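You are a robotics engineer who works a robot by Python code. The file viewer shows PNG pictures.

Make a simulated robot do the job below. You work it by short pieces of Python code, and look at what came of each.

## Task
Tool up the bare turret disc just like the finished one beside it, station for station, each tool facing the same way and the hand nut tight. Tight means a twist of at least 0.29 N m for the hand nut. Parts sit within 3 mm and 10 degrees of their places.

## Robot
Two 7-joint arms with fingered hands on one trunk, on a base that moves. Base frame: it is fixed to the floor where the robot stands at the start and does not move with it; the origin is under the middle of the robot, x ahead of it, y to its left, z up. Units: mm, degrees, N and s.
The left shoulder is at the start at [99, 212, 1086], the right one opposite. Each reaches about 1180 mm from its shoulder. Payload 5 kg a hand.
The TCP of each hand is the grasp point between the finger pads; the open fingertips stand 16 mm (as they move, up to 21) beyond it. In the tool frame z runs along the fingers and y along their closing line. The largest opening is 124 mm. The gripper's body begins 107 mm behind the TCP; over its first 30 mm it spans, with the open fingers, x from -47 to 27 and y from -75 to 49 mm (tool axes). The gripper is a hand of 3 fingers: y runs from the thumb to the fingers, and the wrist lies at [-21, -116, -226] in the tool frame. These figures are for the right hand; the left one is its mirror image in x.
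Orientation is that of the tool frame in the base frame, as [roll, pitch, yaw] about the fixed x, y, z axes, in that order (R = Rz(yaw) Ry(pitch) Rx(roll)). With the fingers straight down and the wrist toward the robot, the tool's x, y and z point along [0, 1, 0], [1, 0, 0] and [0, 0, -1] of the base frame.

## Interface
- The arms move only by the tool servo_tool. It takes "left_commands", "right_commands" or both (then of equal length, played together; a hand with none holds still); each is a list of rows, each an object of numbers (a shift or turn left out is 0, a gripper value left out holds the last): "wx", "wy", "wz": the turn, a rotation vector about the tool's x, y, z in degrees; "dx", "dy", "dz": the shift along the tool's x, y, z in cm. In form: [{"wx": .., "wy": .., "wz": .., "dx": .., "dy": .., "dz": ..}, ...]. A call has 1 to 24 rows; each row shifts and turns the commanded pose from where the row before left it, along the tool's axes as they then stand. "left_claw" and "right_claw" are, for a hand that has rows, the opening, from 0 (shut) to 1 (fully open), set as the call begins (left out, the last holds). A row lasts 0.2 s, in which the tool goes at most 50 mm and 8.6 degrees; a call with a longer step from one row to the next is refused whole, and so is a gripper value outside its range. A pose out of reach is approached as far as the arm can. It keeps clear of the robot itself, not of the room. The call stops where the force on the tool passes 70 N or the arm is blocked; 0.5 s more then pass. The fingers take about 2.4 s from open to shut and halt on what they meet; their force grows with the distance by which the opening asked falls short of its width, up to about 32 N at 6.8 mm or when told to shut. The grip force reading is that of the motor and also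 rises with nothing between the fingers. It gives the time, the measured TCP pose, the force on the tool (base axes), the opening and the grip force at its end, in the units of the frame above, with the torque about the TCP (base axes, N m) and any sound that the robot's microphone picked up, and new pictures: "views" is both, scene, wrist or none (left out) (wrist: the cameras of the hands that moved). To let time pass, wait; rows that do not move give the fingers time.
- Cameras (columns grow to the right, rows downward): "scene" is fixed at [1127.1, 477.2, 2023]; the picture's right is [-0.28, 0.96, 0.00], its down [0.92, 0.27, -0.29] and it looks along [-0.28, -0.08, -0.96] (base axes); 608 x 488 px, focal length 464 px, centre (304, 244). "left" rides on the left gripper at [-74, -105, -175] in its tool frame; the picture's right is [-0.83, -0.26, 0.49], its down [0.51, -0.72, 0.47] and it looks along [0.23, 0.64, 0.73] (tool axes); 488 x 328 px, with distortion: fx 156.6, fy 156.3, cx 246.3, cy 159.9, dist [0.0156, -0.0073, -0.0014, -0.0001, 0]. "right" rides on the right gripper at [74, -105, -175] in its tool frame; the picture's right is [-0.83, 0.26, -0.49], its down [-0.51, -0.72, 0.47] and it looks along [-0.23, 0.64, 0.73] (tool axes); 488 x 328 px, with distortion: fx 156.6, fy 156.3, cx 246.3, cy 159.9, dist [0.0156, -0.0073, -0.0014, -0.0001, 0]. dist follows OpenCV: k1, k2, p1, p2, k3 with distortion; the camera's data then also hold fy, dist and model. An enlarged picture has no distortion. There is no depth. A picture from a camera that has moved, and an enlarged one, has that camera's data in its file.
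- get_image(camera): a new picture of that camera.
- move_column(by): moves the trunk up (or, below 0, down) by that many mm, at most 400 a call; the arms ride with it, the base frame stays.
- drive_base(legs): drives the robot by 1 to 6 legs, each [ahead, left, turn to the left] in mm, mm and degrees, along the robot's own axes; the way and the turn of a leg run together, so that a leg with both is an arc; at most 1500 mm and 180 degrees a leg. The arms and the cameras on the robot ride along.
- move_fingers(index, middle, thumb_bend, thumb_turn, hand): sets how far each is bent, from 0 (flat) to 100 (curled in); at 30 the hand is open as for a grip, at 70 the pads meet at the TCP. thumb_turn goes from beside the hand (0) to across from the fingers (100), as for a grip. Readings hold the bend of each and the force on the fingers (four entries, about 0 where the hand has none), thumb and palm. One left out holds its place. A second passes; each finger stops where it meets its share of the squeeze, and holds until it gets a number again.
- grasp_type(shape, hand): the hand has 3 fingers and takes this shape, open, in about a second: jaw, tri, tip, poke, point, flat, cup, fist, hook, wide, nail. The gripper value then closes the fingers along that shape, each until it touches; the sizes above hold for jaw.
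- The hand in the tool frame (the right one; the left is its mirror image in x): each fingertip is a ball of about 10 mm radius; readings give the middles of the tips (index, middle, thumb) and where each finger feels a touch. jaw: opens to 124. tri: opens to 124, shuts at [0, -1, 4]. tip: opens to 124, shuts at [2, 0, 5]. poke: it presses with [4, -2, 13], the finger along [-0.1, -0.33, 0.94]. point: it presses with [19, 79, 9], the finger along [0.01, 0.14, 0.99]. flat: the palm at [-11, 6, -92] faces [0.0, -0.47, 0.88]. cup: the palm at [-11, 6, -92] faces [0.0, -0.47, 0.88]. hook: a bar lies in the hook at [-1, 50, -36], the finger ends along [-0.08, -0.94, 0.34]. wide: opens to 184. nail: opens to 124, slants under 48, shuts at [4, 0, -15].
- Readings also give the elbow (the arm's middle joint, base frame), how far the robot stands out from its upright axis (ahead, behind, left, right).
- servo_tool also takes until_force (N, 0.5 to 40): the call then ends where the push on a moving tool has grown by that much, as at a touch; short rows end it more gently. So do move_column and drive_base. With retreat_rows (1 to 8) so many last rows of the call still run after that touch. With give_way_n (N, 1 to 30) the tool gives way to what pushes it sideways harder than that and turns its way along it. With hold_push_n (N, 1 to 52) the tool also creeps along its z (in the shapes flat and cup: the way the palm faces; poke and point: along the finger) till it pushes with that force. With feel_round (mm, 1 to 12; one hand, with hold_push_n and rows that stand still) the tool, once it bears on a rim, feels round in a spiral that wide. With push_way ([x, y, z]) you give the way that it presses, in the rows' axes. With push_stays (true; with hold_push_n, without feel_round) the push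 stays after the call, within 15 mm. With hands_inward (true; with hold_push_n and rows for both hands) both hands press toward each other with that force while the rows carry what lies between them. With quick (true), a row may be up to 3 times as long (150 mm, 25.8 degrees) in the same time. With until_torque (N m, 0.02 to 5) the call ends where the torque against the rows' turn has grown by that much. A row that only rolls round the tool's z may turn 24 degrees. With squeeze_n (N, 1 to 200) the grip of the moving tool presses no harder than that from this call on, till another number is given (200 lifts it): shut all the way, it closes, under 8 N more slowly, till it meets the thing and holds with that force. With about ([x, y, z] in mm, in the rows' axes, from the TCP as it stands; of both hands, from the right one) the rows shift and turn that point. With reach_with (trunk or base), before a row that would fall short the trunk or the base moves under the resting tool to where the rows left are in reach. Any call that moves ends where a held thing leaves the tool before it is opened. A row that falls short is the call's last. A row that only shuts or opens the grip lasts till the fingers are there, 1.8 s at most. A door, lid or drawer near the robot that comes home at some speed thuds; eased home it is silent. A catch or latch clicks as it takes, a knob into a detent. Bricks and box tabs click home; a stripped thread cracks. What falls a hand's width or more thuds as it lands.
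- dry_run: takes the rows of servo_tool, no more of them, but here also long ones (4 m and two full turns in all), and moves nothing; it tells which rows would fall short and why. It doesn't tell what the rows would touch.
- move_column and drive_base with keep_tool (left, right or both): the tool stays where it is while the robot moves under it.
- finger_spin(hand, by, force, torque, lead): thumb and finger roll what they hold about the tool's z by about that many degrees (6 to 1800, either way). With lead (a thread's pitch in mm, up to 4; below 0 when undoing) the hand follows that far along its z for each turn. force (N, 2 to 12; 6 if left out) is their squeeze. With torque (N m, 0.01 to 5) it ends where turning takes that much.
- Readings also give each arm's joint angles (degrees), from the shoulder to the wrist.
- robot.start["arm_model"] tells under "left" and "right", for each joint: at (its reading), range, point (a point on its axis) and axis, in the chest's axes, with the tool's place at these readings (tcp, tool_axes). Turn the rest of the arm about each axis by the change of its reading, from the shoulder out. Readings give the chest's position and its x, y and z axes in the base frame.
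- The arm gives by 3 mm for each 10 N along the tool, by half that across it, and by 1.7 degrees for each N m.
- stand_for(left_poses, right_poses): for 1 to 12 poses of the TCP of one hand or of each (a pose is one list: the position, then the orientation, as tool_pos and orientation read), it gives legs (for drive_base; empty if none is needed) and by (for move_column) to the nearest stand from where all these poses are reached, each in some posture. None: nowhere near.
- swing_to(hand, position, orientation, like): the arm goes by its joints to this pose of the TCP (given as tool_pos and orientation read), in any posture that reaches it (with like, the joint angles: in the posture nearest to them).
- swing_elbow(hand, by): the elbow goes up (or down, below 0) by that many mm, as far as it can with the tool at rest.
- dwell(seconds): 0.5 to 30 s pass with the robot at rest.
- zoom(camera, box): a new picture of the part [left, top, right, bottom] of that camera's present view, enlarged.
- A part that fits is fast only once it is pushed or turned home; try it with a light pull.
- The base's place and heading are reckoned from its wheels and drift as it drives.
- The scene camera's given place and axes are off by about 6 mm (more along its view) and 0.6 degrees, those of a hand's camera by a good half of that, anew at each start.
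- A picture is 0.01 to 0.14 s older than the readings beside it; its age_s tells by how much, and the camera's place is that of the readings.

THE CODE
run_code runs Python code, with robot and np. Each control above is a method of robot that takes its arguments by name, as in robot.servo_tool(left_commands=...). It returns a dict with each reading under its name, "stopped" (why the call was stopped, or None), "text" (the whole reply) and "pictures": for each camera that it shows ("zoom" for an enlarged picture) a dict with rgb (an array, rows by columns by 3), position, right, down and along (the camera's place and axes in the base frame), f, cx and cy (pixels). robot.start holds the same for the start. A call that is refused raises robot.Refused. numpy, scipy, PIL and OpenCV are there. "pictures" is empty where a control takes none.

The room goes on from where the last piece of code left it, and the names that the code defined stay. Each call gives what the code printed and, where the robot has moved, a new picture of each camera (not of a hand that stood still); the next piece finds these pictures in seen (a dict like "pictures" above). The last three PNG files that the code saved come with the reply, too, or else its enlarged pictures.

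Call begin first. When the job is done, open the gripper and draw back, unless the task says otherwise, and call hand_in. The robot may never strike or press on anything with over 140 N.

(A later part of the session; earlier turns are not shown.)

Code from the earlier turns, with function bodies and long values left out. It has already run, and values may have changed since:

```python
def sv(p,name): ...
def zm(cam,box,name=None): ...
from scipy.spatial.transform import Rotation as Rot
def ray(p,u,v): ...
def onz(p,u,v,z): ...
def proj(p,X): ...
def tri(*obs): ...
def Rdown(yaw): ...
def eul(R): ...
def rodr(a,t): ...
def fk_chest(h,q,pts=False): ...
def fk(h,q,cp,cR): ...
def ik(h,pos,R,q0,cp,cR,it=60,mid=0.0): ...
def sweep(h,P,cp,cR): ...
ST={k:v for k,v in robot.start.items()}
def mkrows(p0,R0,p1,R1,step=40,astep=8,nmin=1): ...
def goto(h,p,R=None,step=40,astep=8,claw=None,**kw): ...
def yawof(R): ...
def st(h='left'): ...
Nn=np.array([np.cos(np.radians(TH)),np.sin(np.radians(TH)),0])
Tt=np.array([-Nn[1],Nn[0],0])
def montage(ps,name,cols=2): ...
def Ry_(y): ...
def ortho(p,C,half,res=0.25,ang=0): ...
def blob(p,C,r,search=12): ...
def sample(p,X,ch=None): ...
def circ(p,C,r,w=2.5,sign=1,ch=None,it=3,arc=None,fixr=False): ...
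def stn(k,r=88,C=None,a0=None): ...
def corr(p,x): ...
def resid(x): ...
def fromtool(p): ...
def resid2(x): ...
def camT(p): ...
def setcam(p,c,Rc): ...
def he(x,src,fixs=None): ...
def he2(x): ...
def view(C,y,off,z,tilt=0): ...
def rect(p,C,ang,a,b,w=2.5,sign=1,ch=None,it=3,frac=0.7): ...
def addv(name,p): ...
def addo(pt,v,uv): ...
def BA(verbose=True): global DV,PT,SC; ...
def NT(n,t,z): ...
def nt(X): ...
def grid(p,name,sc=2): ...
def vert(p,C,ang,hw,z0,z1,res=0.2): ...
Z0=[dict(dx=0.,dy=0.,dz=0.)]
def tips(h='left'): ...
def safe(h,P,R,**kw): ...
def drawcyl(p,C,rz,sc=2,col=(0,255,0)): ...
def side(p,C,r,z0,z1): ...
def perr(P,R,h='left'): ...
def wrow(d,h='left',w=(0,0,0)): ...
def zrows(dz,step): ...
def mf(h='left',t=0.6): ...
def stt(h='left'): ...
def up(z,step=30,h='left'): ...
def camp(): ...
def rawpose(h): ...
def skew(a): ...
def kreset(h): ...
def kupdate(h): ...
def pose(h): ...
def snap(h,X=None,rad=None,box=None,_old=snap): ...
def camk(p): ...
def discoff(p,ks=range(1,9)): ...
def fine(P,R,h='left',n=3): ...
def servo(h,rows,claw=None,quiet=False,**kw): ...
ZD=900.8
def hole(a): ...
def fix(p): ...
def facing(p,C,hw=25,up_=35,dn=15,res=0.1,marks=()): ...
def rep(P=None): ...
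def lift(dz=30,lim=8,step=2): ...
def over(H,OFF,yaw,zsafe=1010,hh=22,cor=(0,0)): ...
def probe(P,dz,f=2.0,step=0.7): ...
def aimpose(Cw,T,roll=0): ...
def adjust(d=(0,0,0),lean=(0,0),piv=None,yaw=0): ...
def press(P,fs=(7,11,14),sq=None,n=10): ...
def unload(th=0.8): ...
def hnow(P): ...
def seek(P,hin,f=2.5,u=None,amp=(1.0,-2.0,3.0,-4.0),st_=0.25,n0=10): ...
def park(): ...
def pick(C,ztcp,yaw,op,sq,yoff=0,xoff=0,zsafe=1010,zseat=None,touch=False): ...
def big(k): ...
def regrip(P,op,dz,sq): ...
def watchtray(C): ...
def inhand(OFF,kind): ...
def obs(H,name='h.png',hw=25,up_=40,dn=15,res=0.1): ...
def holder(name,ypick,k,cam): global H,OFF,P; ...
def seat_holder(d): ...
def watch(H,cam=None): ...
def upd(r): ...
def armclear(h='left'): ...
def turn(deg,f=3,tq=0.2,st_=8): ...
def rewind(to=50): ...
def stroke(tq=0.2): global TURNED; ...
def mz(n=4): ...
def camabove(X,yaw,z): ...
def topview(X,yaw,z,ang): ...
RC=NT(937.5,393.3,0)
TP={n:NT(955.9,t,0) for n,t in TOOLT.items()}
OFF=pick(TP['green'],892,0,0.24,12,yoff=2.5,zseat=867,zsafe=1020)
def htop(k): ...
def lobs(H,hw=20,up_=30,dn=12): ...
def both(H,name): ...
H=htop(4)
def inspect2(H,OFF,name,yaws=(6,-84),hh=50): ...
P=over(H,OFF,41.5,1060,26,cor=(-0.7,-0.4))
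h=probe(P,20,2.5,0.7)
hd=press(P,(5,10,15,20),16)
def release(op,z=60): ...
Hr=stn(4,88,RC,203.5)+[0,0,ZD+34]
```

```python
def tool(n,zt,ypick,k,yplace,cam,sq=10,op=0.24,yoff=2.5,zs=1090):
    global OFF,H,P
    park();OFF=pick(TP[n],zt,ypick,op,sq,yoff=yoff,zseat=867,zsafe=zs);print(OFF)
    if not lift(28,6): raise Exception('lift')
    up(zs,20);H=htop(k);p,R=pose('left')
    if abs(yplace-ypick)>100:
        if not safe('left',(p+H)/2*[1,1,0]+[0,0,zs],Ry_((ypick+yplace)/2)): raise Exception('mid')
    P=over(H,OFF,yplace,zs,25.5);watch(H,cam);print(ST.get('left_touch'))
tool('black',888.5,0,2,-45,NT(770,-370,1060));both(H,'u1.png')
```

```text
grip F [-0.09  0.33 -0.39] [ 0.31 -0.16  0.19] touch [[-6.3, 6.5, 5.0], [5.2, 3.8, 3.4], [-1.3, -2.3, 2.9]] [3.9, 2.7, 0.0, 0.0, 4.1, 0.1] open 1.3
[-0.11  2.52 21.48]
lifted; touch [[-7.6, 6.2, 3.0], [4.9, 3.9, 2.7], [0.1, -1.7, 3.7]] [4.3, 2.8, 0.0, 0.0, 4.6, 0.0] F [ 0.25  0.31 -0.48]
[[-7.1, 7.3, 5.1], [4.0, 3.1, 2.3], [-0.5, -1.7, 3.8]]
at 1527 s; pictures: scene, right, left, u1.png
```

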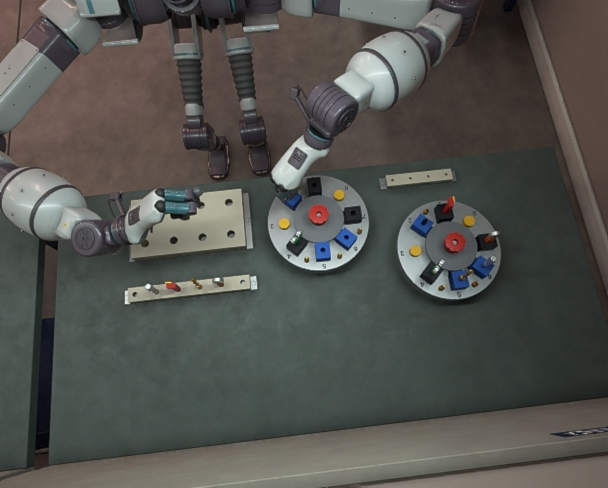

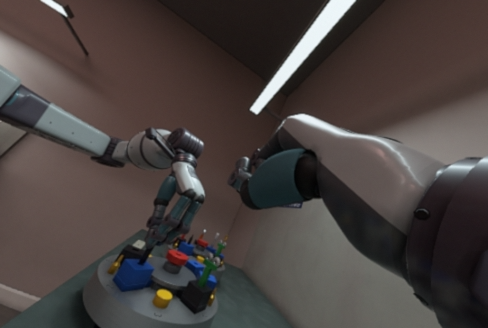

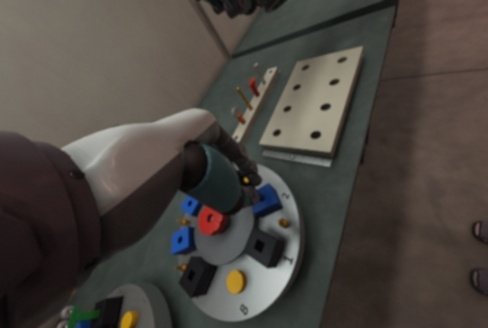

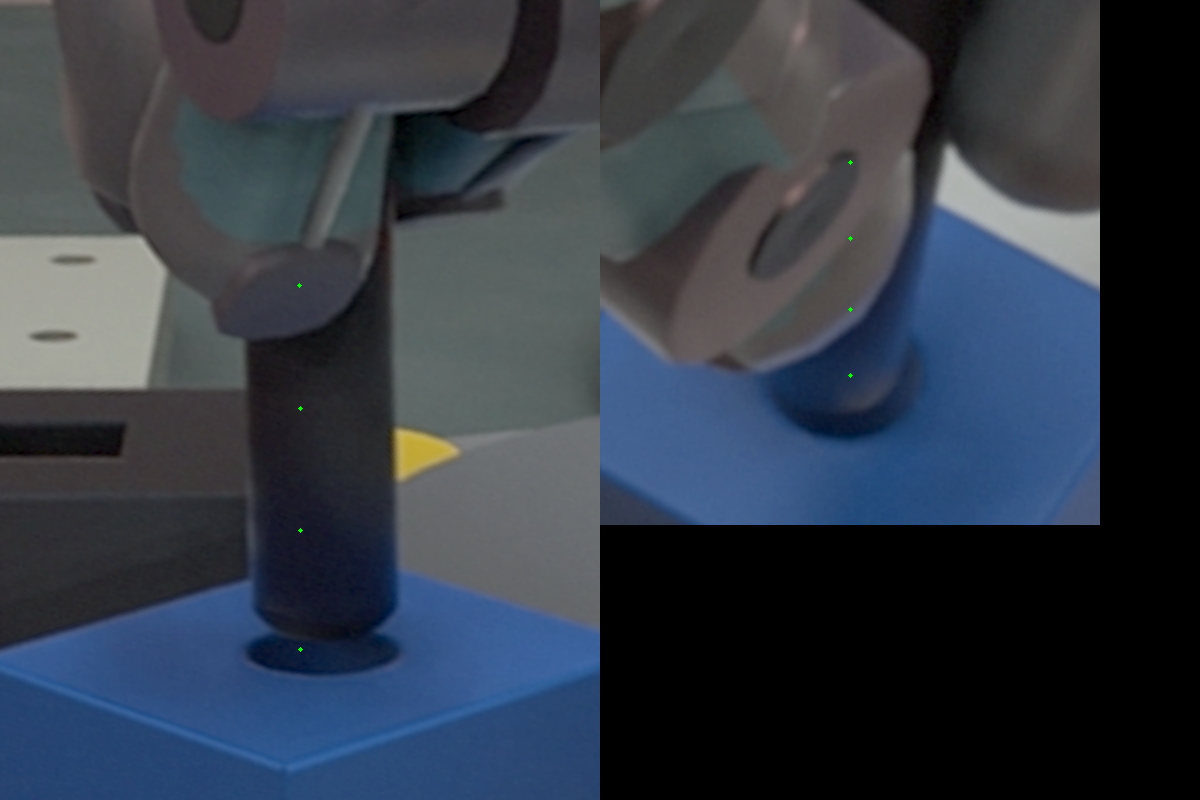

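```python
adjust((-0.1,-0.7,0),(-0.5,-3.8),OFF+[0,0,22]);servo('left',zrows(-1.5,0.7),until_force=1.5);mf();both(H,'u2.png')
```

```text
at 1529 s; pictures: scene, u2.png
```

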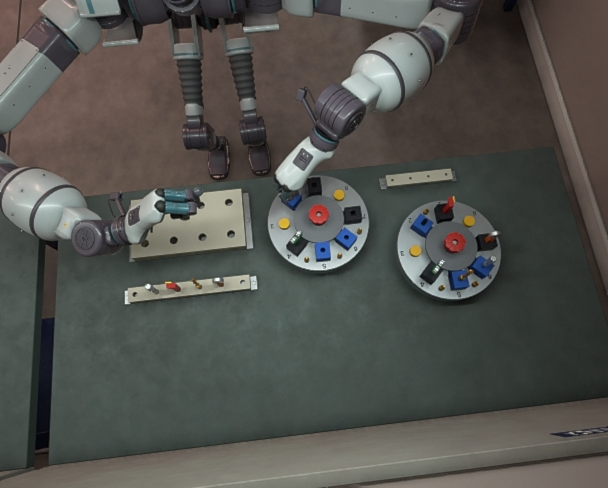

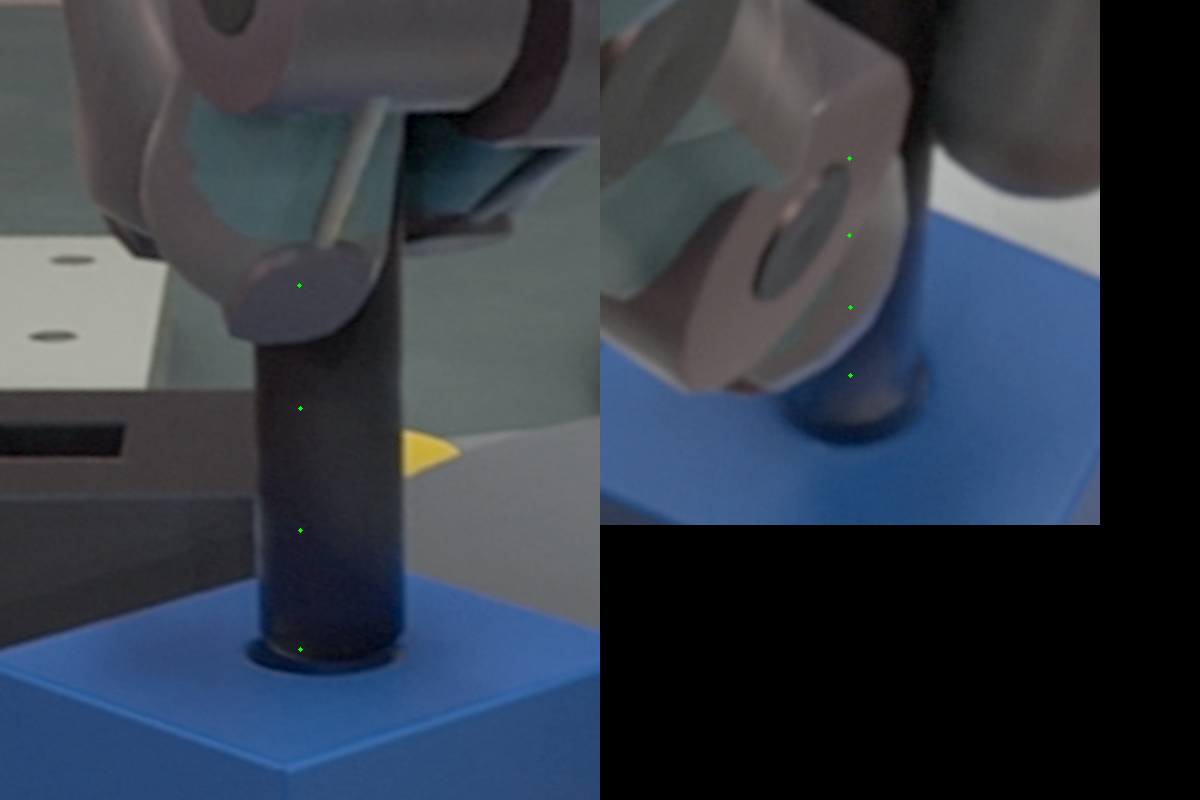

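```python
def seat_tool(d,op=0.26,z=75):
    adjust(d);h=probe(P,30,2.5,0.7)
    if h>17:
        ok=seek(P,18,f=2.5,amp=(0.5,-1.0,1.5,-2.0));print(ok)
        if not ok:return False
        h=probe(P,25,3,0.7)
    if h>2:
        press(P,(5,),None)
        if hnow(P)>2:return False
    press(P,(6,),None);release(op,z);up(1090);return True
ok=seat_tool((-0.7,-0.2,0));print(ok);mf()
def twin(k,name,up_=70):
    Hr=stn(k,88,RC,203.5)+[0,0,ZD+34];return [obs(htop(k),None,hw=30,up_=up_,dn=15,res=0.12),obs(Hr,None,hw=30,up_=up_,dn=15,res=0.12)]
montage(twin(2,None),'u3.png')
```

```text
probe h -0.5 stopped F [-0.23  0.94 -0.94] nt [761.96  14.58] [[-6.5, 7.2, 5.1], [5.0, 5.2, 1.8], [0.4, -0.5, 2.6]]
h -2.5 nt [761.98  14.5 ] F [-0.31  1.74  4.46] M [ 0.01  0.04 -0.03] [[-5.8, 6.8, 4.6], [5.0, 4.9, 0.2], [-0.2, -0.7, 3.3]] [7.9, 6.8, 0.0, 0.0, 8.8, 0.0] None
True
at 1552 s; pictures: scene, left, u3.png
```

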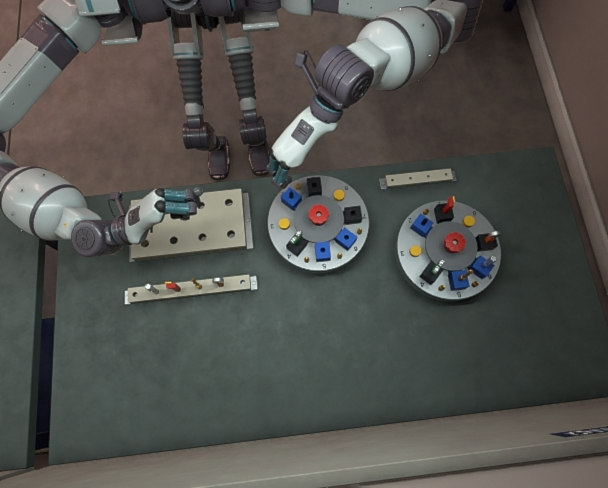

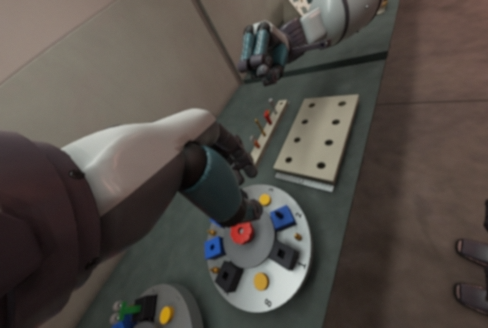

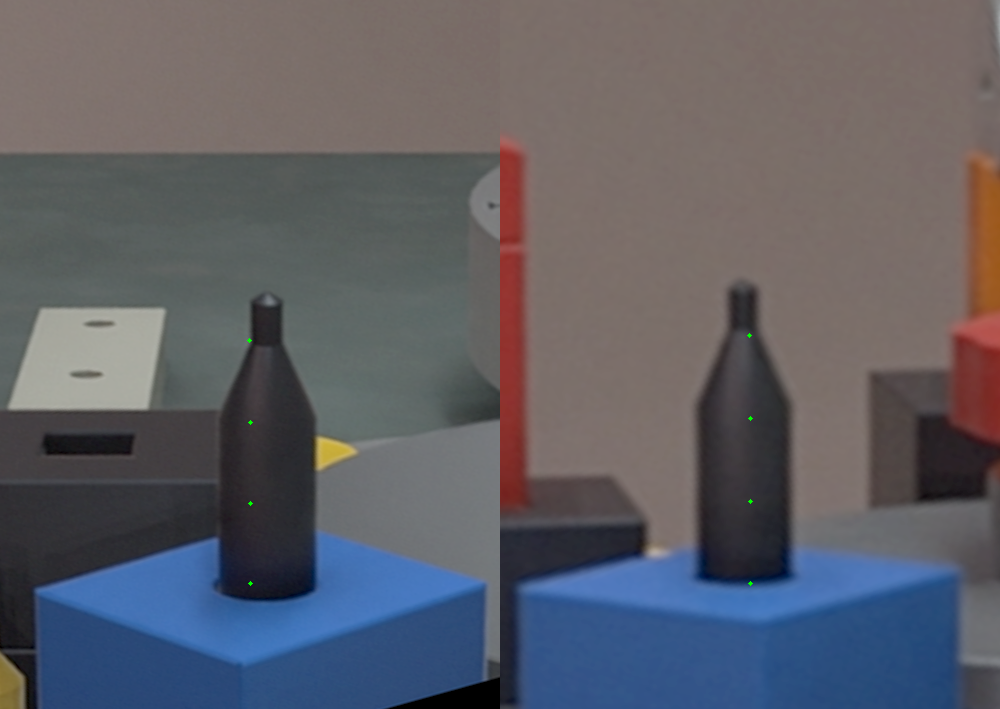

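```python
tool('red',892,0,1,-90,NT(730,-320,1060),sq=12,op=0.26);both(H,'u4.png')
```

```text
grip F [0.12 0.13 0.05] [ 0.05 -0.95  0.01] touch [[-5.0, 7.9, 5.1], [7.0, 6.6, 5.0], [0.3, -3.3, 3.0]] [4.6, 6.5, 0.0, 0.0, 6.1, 0.0] open 4.4
[-0.12  2.39 25.07]
lifted; touch [[-5.3, 5.7, 3.6], [8.1, 7.9, 3.8], [0.8, -4.4, 3.1]] [4.6, 9.7, 0.0, 0.0, 10.0, 0.1] F [-0.01 -0.12 -0.71]
[[-5.5, 6.2, 3.9], [8.0, 8.0, 4.4], [2.7, -2.0, 3.3]]
at 1588 s; pictures: scene, right, left, u4.png
```

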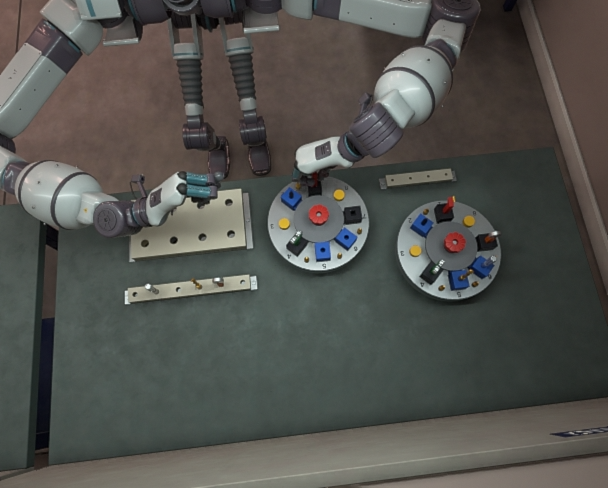

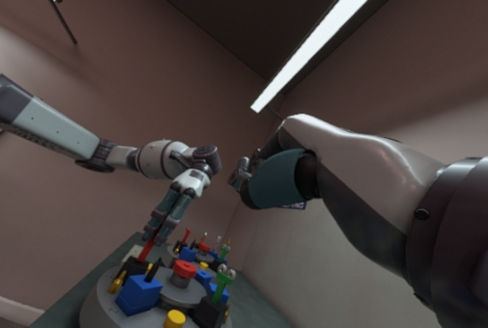

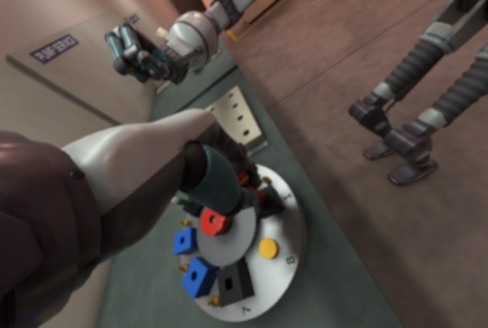

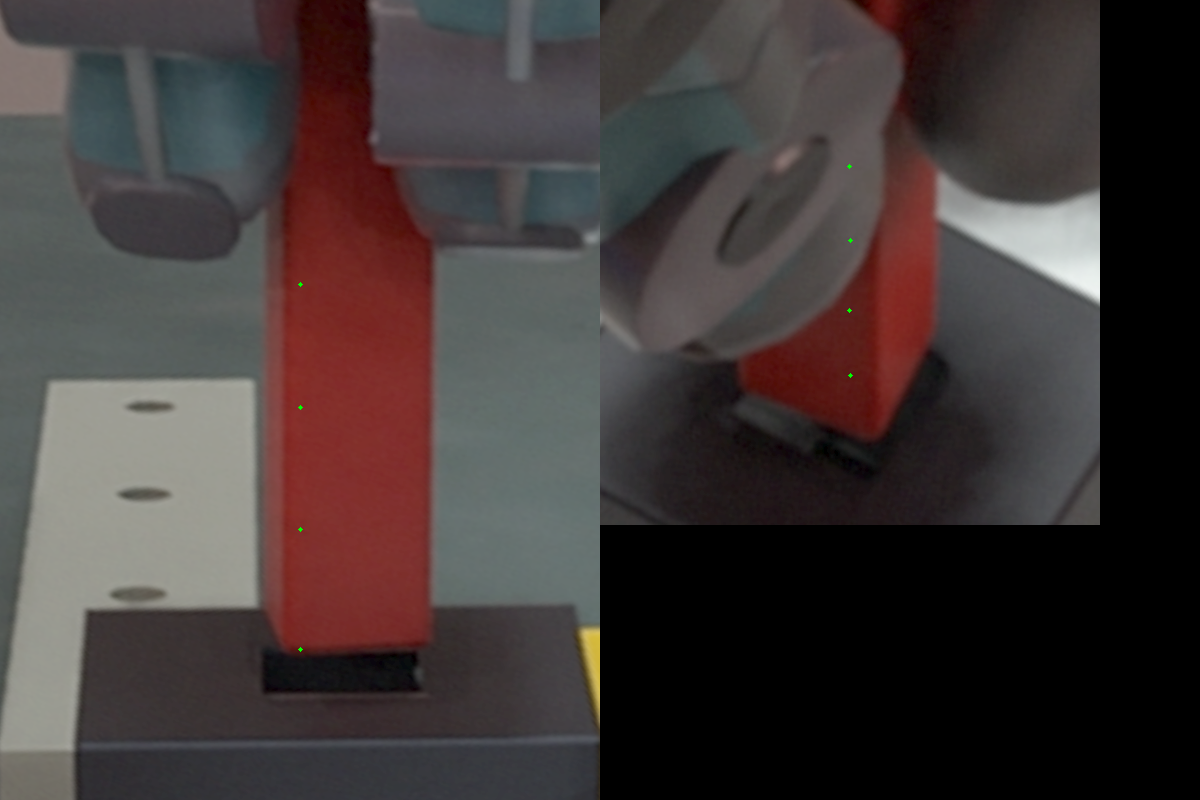

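```python
adjust((-0.45,0.1,0),(0,0),OFF+[0.6,0,22],yaw=-5);servo('left',zrows(-2,0.7),until_force=1.5);mf();both(H,'u5.png')
```

```text
at 1591 s; pictures: scene, left, u5.png
```

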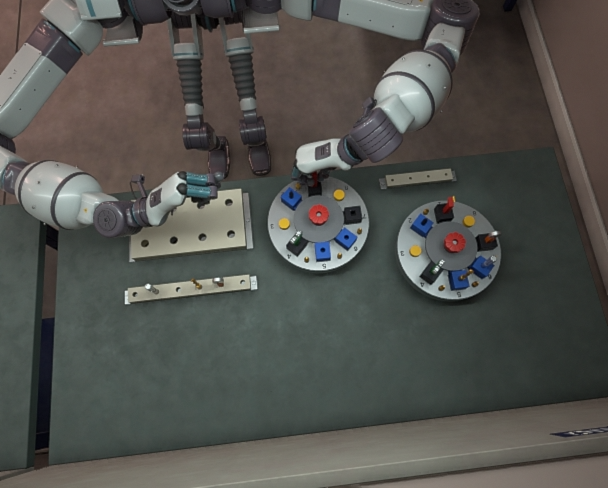

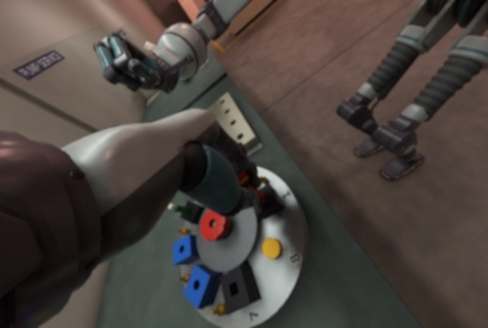

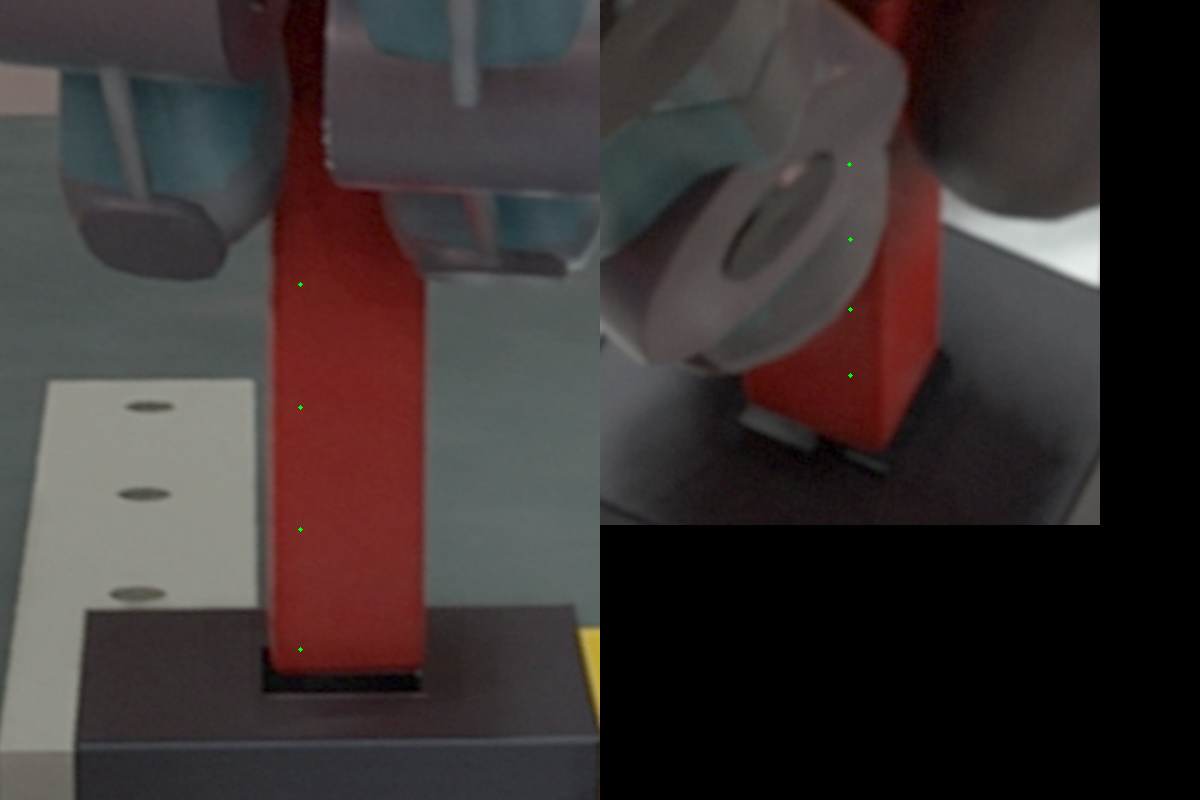

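```python
ok=seat_tool((-0.3,0.3,0),op=0.28);print(ok);mf()
if ok: montage(twin(1,None),'u6.png')
else: both(H,'u6.png')
```

```text
probe h -2.3 stopped F [-0.01  0.    0.53] nt [738.81  76.71] [[-4.2, 7.0, 3.7], [7.5, 7.8, 5.0], [1.2, -3.1, 2.9]]
h -2.6 nt [738.75  76.65] F [0.2  0.7  4.39] M [-0.   -0.03 -0.04] [[-5.2, 5.7, 3.7], [7.4, 8.5, 4.3], [0.7, -4.1, 3.3]] [5.1, 11.5, 0.0, 0.0, 11.2, 0.0] None
True
at 1614 s; pictures: scene, left, u6.png
```

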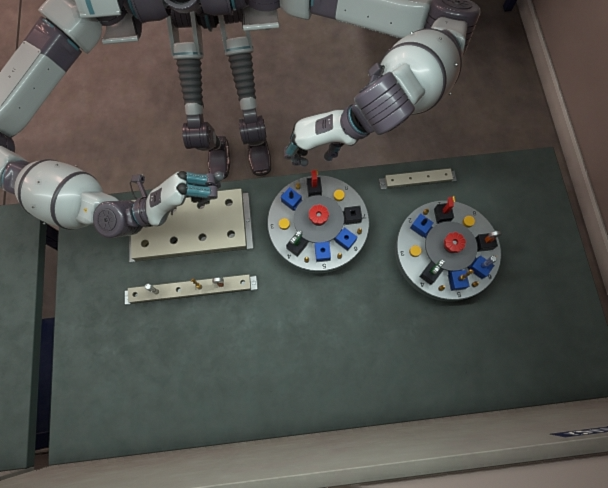

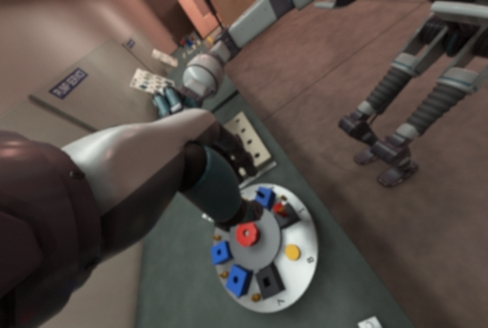

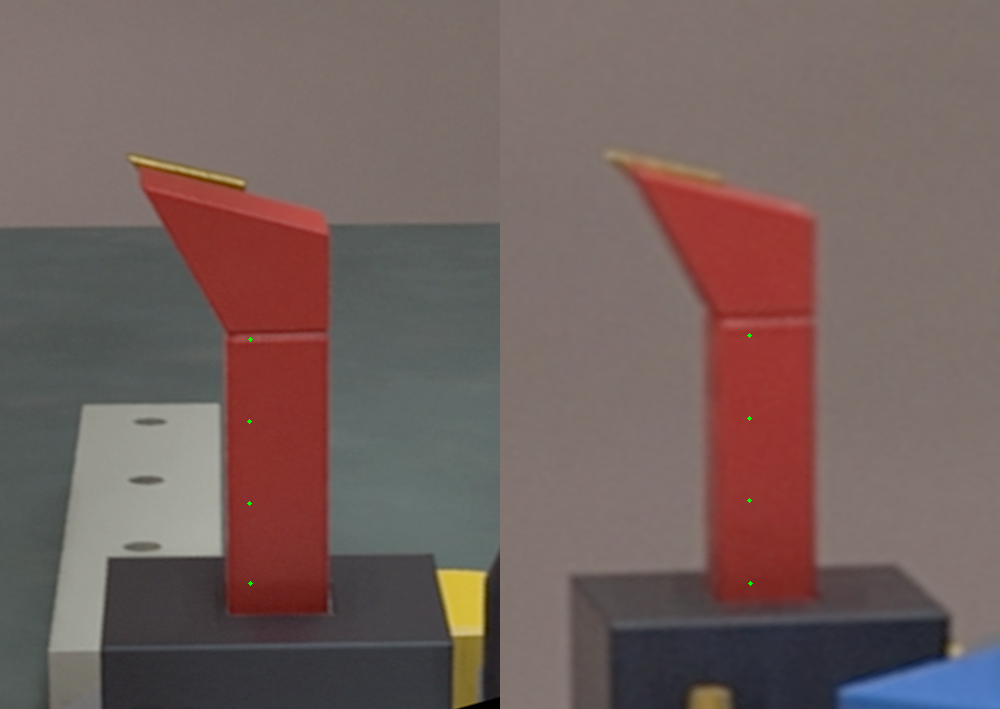

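```python
tool('orange',892,0,7,-180,NT(730,-200,1080),sq=12,op=0.24);st();both(H,'u7.png')
```

```text
grip F [-0.4  -0.12 -0.07] [ 0.4   0.53 -0.1 ] touch [[-7.2, 7.9, 3.8], [4.8, 6.4, 3.2], [-1.5, -3.3, 3.3]] [5.5, 2.6, 0.0, 0.0, 5.8, 0.0] open 5.3
[ 0.52  2.33 25.3 ]
lifted; touch [[-7.2, 11.1, 2.3], [5.4, 10.0, 0.2], [-0.2, 0.3, 3.0]] [9.5, 9.6, 0.0, 0.0, 7.2, 0.0] F [-0.06  0.1  -1.01]
left hand would fall short: row 5 (row 5: joint 1, 6 at its end (1 is at the shoulder); short by 19.0 mm and 9.0 degrees; another posture of the arm reaches the last pose; with reach_with the robot looks for a place from which the rows are in reach)
left fingertips at the last pose, as now bent (base frame): [[686.0, 481.0, 1086.0], [700.0, 461.0, 1088.0], [706.0, 477.0, 1089.0]]
Traceback (most recent call last):
  File "code117", line 2, in <module>
    tool('orange',892,0,7,-180,NT(730,-200,1080),sq=12,op=0.24);st();both(H,'u7.png')
    ~~~~^^^^^^^^^^^^^^^^^^^^^^^^^^^^^^^^^^^^^^^^^^^^^^^^^^^^^^^
  File "code111", line 9, in tool
    P=over(H,OFF,yplace,zs,25.5);watch(H,cam);print(ST.get('left_touch'))
  File "code45", line 20, in over
    if not safe('left',[P[0],P[1],zsafe],R): raise Exception('no way')
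                                             ^^^^^^^^^^^^^^^^^^^^^^^^^
Exception: no way
at 1641 s; pictures: scene, right, left
```

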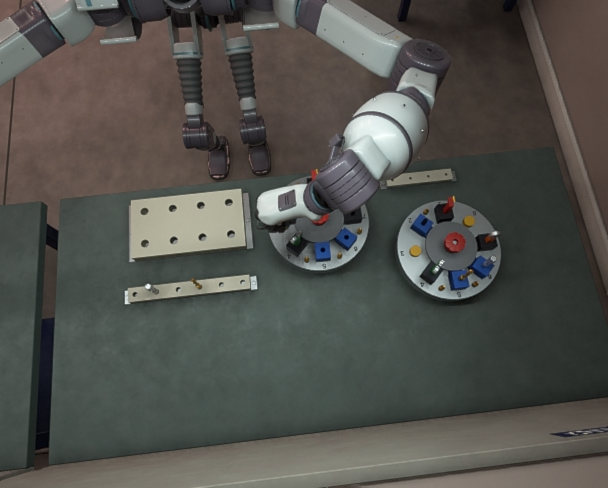

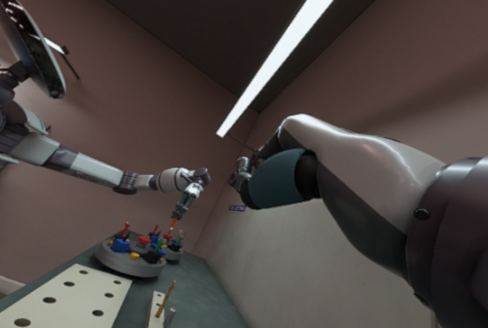

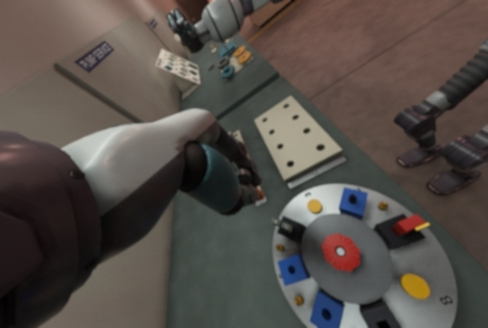

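```python
tips();print(ST.get('left_touch'))
H=htop(7);R=Ry_(-100);safe('left',H-R@OFF+[0,0,130],R);goto('left',H-R@OFF+[0,0,55],R,step=15);watch(H,NT(730,-200,1080))
inspect2(H,OFF,'u8.png',yaws=(-105,-175),hh=50);st();print(ST.get('left_touch'))
```

```text
tri open 0.6 gf 11.8 tips [[-12.2, 10.1, 4.9], [12.4, 3.5, 3.2], [-0.1, -7.5, 1.9]] bend [70.0, 71.0, 71.0, 100.0] ff [9.8, 10.2, 0.0, 0.0, 7.8, 0.1]
[[-8.4, 11.1, 0.8], [5.4, 9.5, -0.1], [0.2, 1.1, 2.3]]
left pos [ 699.51  474.03 1009.81] yaw -152.0 z [0.0, 0.0, -1.0] F [0.3, -0.6, -1.6] M [-0.01, -0.04, 0.04] open 0.0 gf 11.9 q [161.3, 45.1, -126.6, 81.0, 135.9, -115.4, -144.0] elb [371.3, 513.0, 1268.0] t 1656.3
[[-8.6, 9.4, 0.3], [4.7, 9.4, 0.3], [-1.0, 2.0, 1.2]]
at 1656 s; pictures: scene, right, left, u8.png
```

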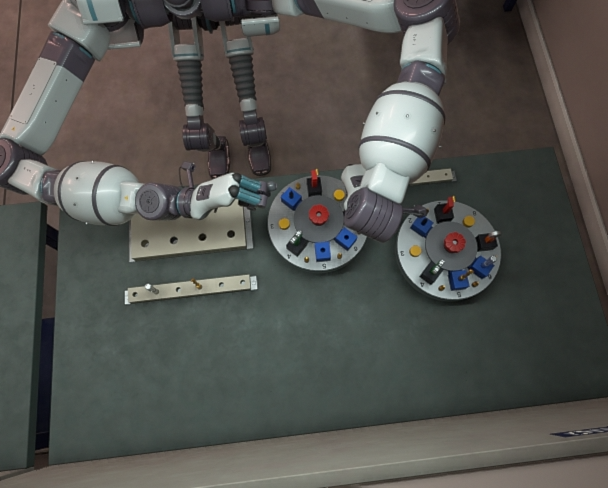

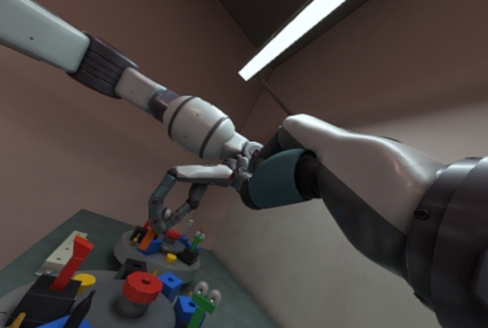

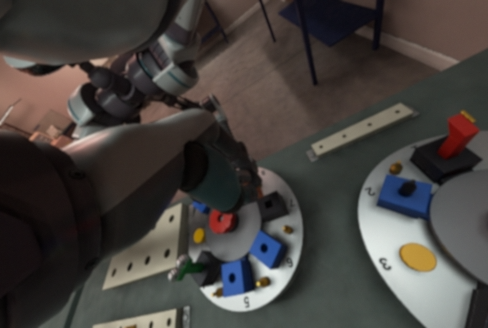

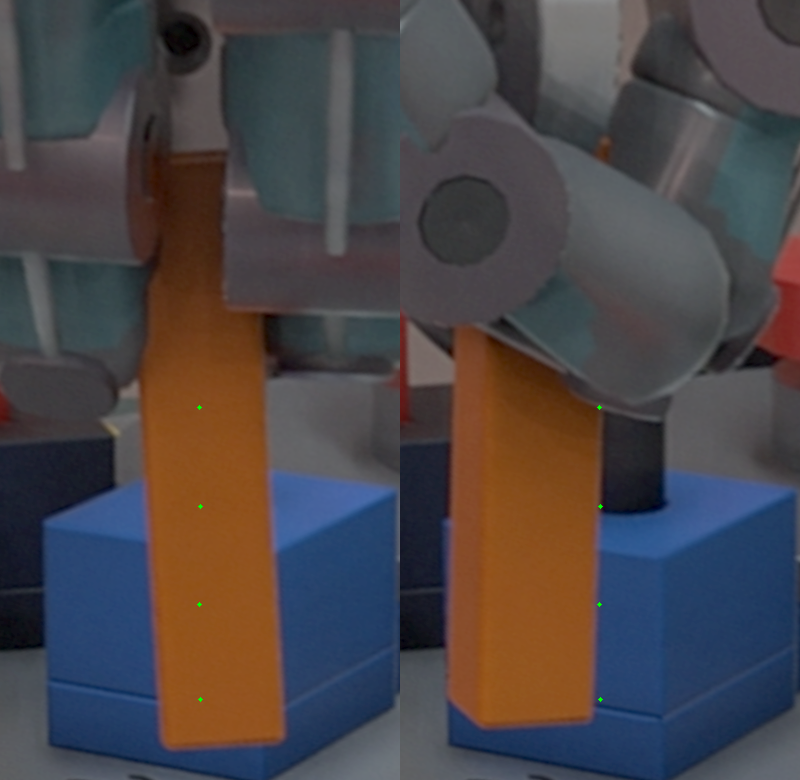

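```python
TIP=np.array([3.0,10.5,47.3]);R=Rot.from_rotvec(np.radians(-2.4*Tt+3.3*Nn)).as_matrix()@Ry_(-180)
Pt=H+[0,0,6]-R@TIP;P=Pt-[0,0,28]
ok=safe('left',Pt+[0,0,15],R,step=8,astep=4)
if ok: ok=safe('left',Pt+[0,0,3],R,step=4)
if ok: fine(Pt,R,n=3);mf();st();both(H,'u9.png')
```

```text
left pos [705.18 476.29 988.7 ] yaw -157.1 z [0.016, 0.069, -0.997] F [0.8, 0.2, -1.5] M [-0.03, 0.02, 0.01] open 0.0 gf 12.2 q [157.7, 45.7, -122.7, 83.7, 128.5, -114.7, -145.4] elb [373.4, 512.8, 1256.4] t 1660.3
at 1660 s; pictures: scene, left, u9.png
```

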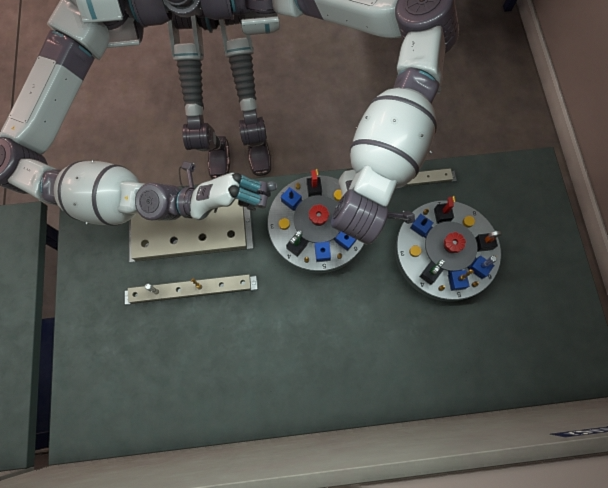

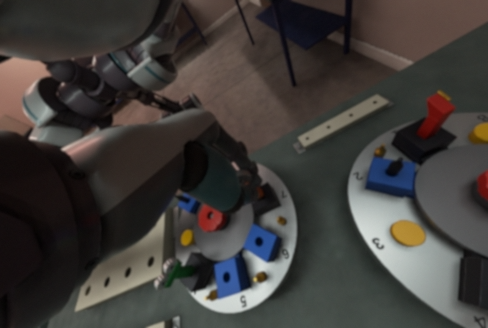

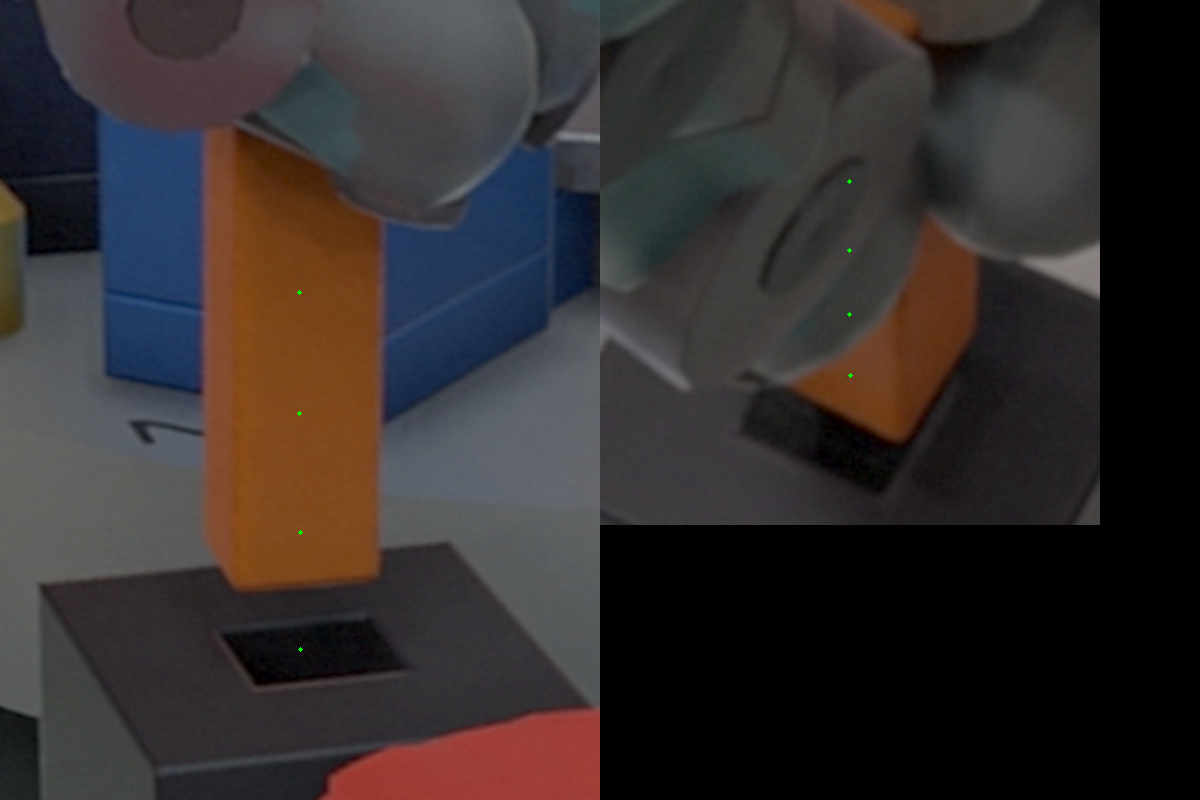

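```python
adjust((1.5,-0.8,0),(0,0),TIP,yaw=3.3);servo('left',zrows(-4.5,0.7),until_force=1.5);mf();both(H,'u10.png')
```

```text
at 1664 s; pictures: scene, left, u10.png
```

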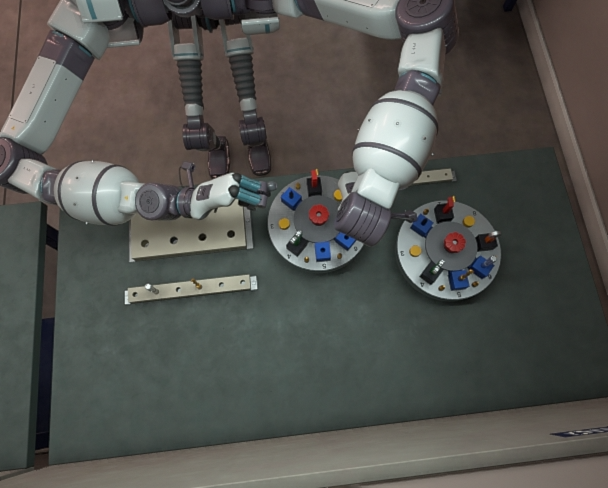

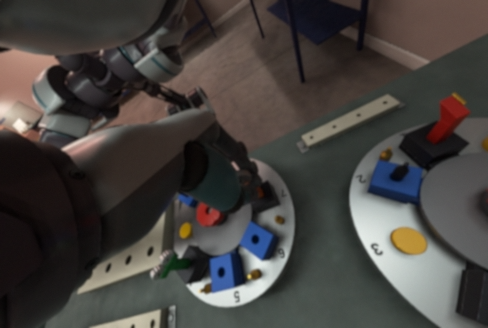

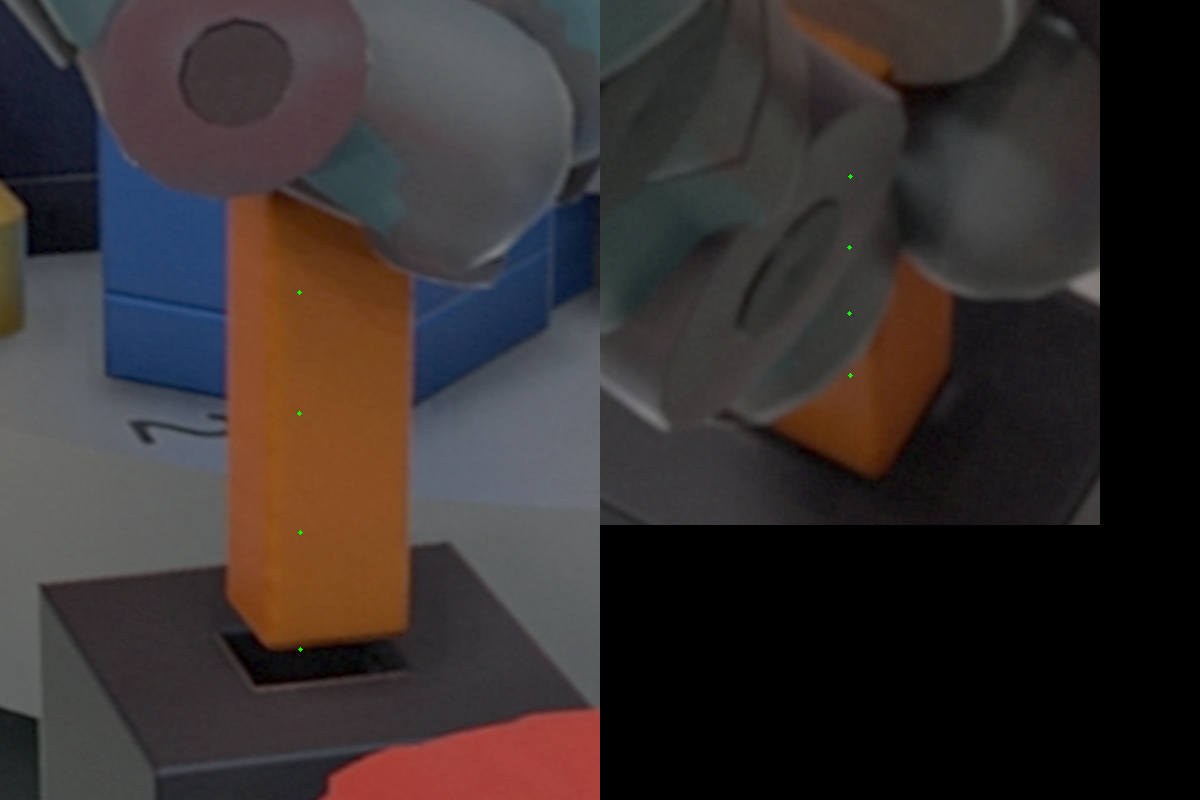

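```python
adjust((-0.5,-0.45,0));h=probe(P,30,2.5,0.7)
if h>17:
    ok=seek(P,18,f=2.5,amp=(-0.5,1.0,-1.5,2.0));print(ok)
    if ok: h=probe(P,25,3,0.7)
if h<3: press(P,(6,),None)
both(H,'u11.png')
```

```text
probe h 21.2 stopped F [ 0.59 -0.1   0.21] nt [836.04 161.8 ] [[-7.0, 9.7, -0.2], [5.3, 6.4, -0.5], [-0.4, 1.4, 0.9]]
h 20.9 nt [836.05 161.81] F [ 0.44 -0.04  1.26] M [0.   0.01 0.01] [[-7.0, 9.3, -0.2], [4.8, 6.9, 0.5], [-1.2, 1.8, 1.0]] [9.4, 7.0, 0.0, 0.0, 7.7, 0.0] None
h 20.8 nt [835.72 161.34] F [1.16 0.46 2.07] M [-0.05  0.02 -0.02] [[-7.1, 10.1, 0.1], [4.6, 6.0, 1.2], [-1.0, 2.1, 0.6]] [10.5, 7.3, 0.0, 0.1, 8.3, 0.1] None
h 21.1 nt [835.72 162.3 ] F [ 0.74 -0.29  1.31] M [0. 0. 0.] [[-7.2, 10.5, 0.4], [5.3, 6.1, 0.4], [-1.3, 2.1, 0.3]] [10.1, 7.4, 0.1, 0.1, 8.0, 0.0] None
h 21.4 nt [835.25 160.8 ] F [0.88 0.21 2.03] M [-0.01  0.02  0.01] [[-6.8, 8.9, 0.6], [6.5, 4.4, 1.1], [-0.2, 1.3, 1.1]] [9.9, 7.2, 0.0, 0.1, 8.7, 0.1] None
h 20.2 nt [835.94 162.75] F [ 0.67 -0.26  1.66] M [-0.02 -0.    0.02] [[-7.3, 9.2, -1.4], [5.9, 5.4, 1.6], [0.2, 1.9, 1.0]] [9.4, 8.0, 0.0, 0.0, 8.3, 0.1] None
False
at 1681 s; pictures: scene, left, u11.png
```

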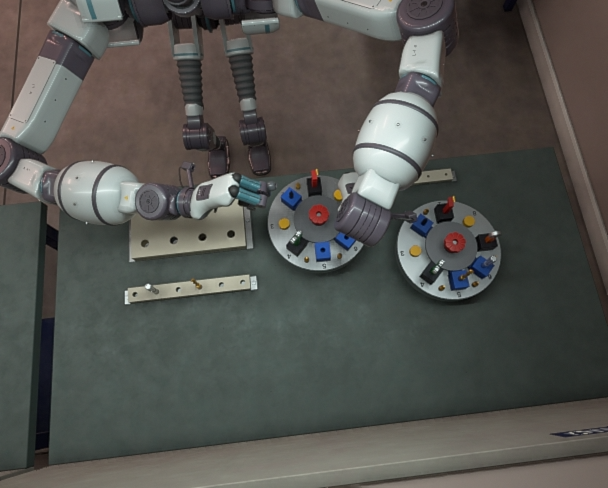

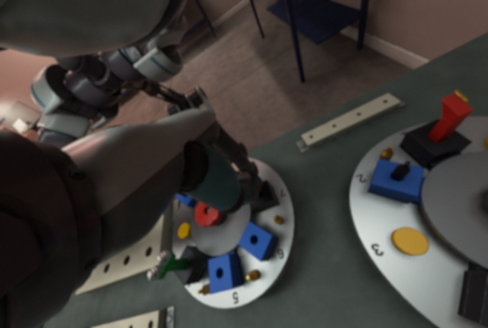

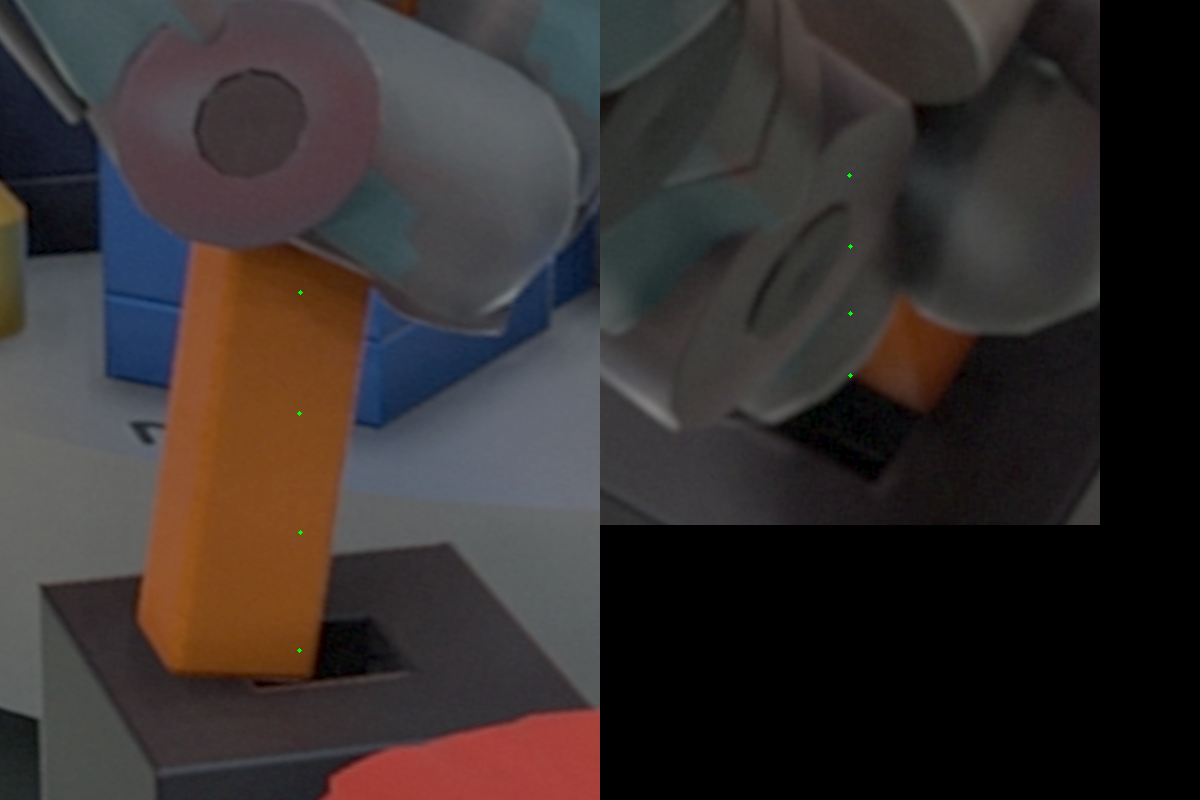

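```python
p,R=pose('left');goto('left',p+[0,0,6],R,step=1);print(nt(mf(t=2)),ST.get('left_touch'),ST['left_finger forces']);tips();both(H,'u12.png')
```

```text
[ 0.17  0.02 -0.79] [[-7.1, 8.6, 0.1], [5.3, 6.4, 0.9], [0.9, 2.1, 1.6]] [9.9, 8.3, 0.0, 0.0, 8.6, 0.0]
tri open 0.0 gf 12.4 tips [[-12.5, 6.6, 4.5], [12.5, 1.6, 4.1], [-1.3, -4.4, 2.5]] bend [71.0, 72.0, 72.0, 100.0] ff [9.9, 8.3, 0.0, 0.0, 8.6, 0.0]
at 1685 s; pictures: scene, left, u12.png
```

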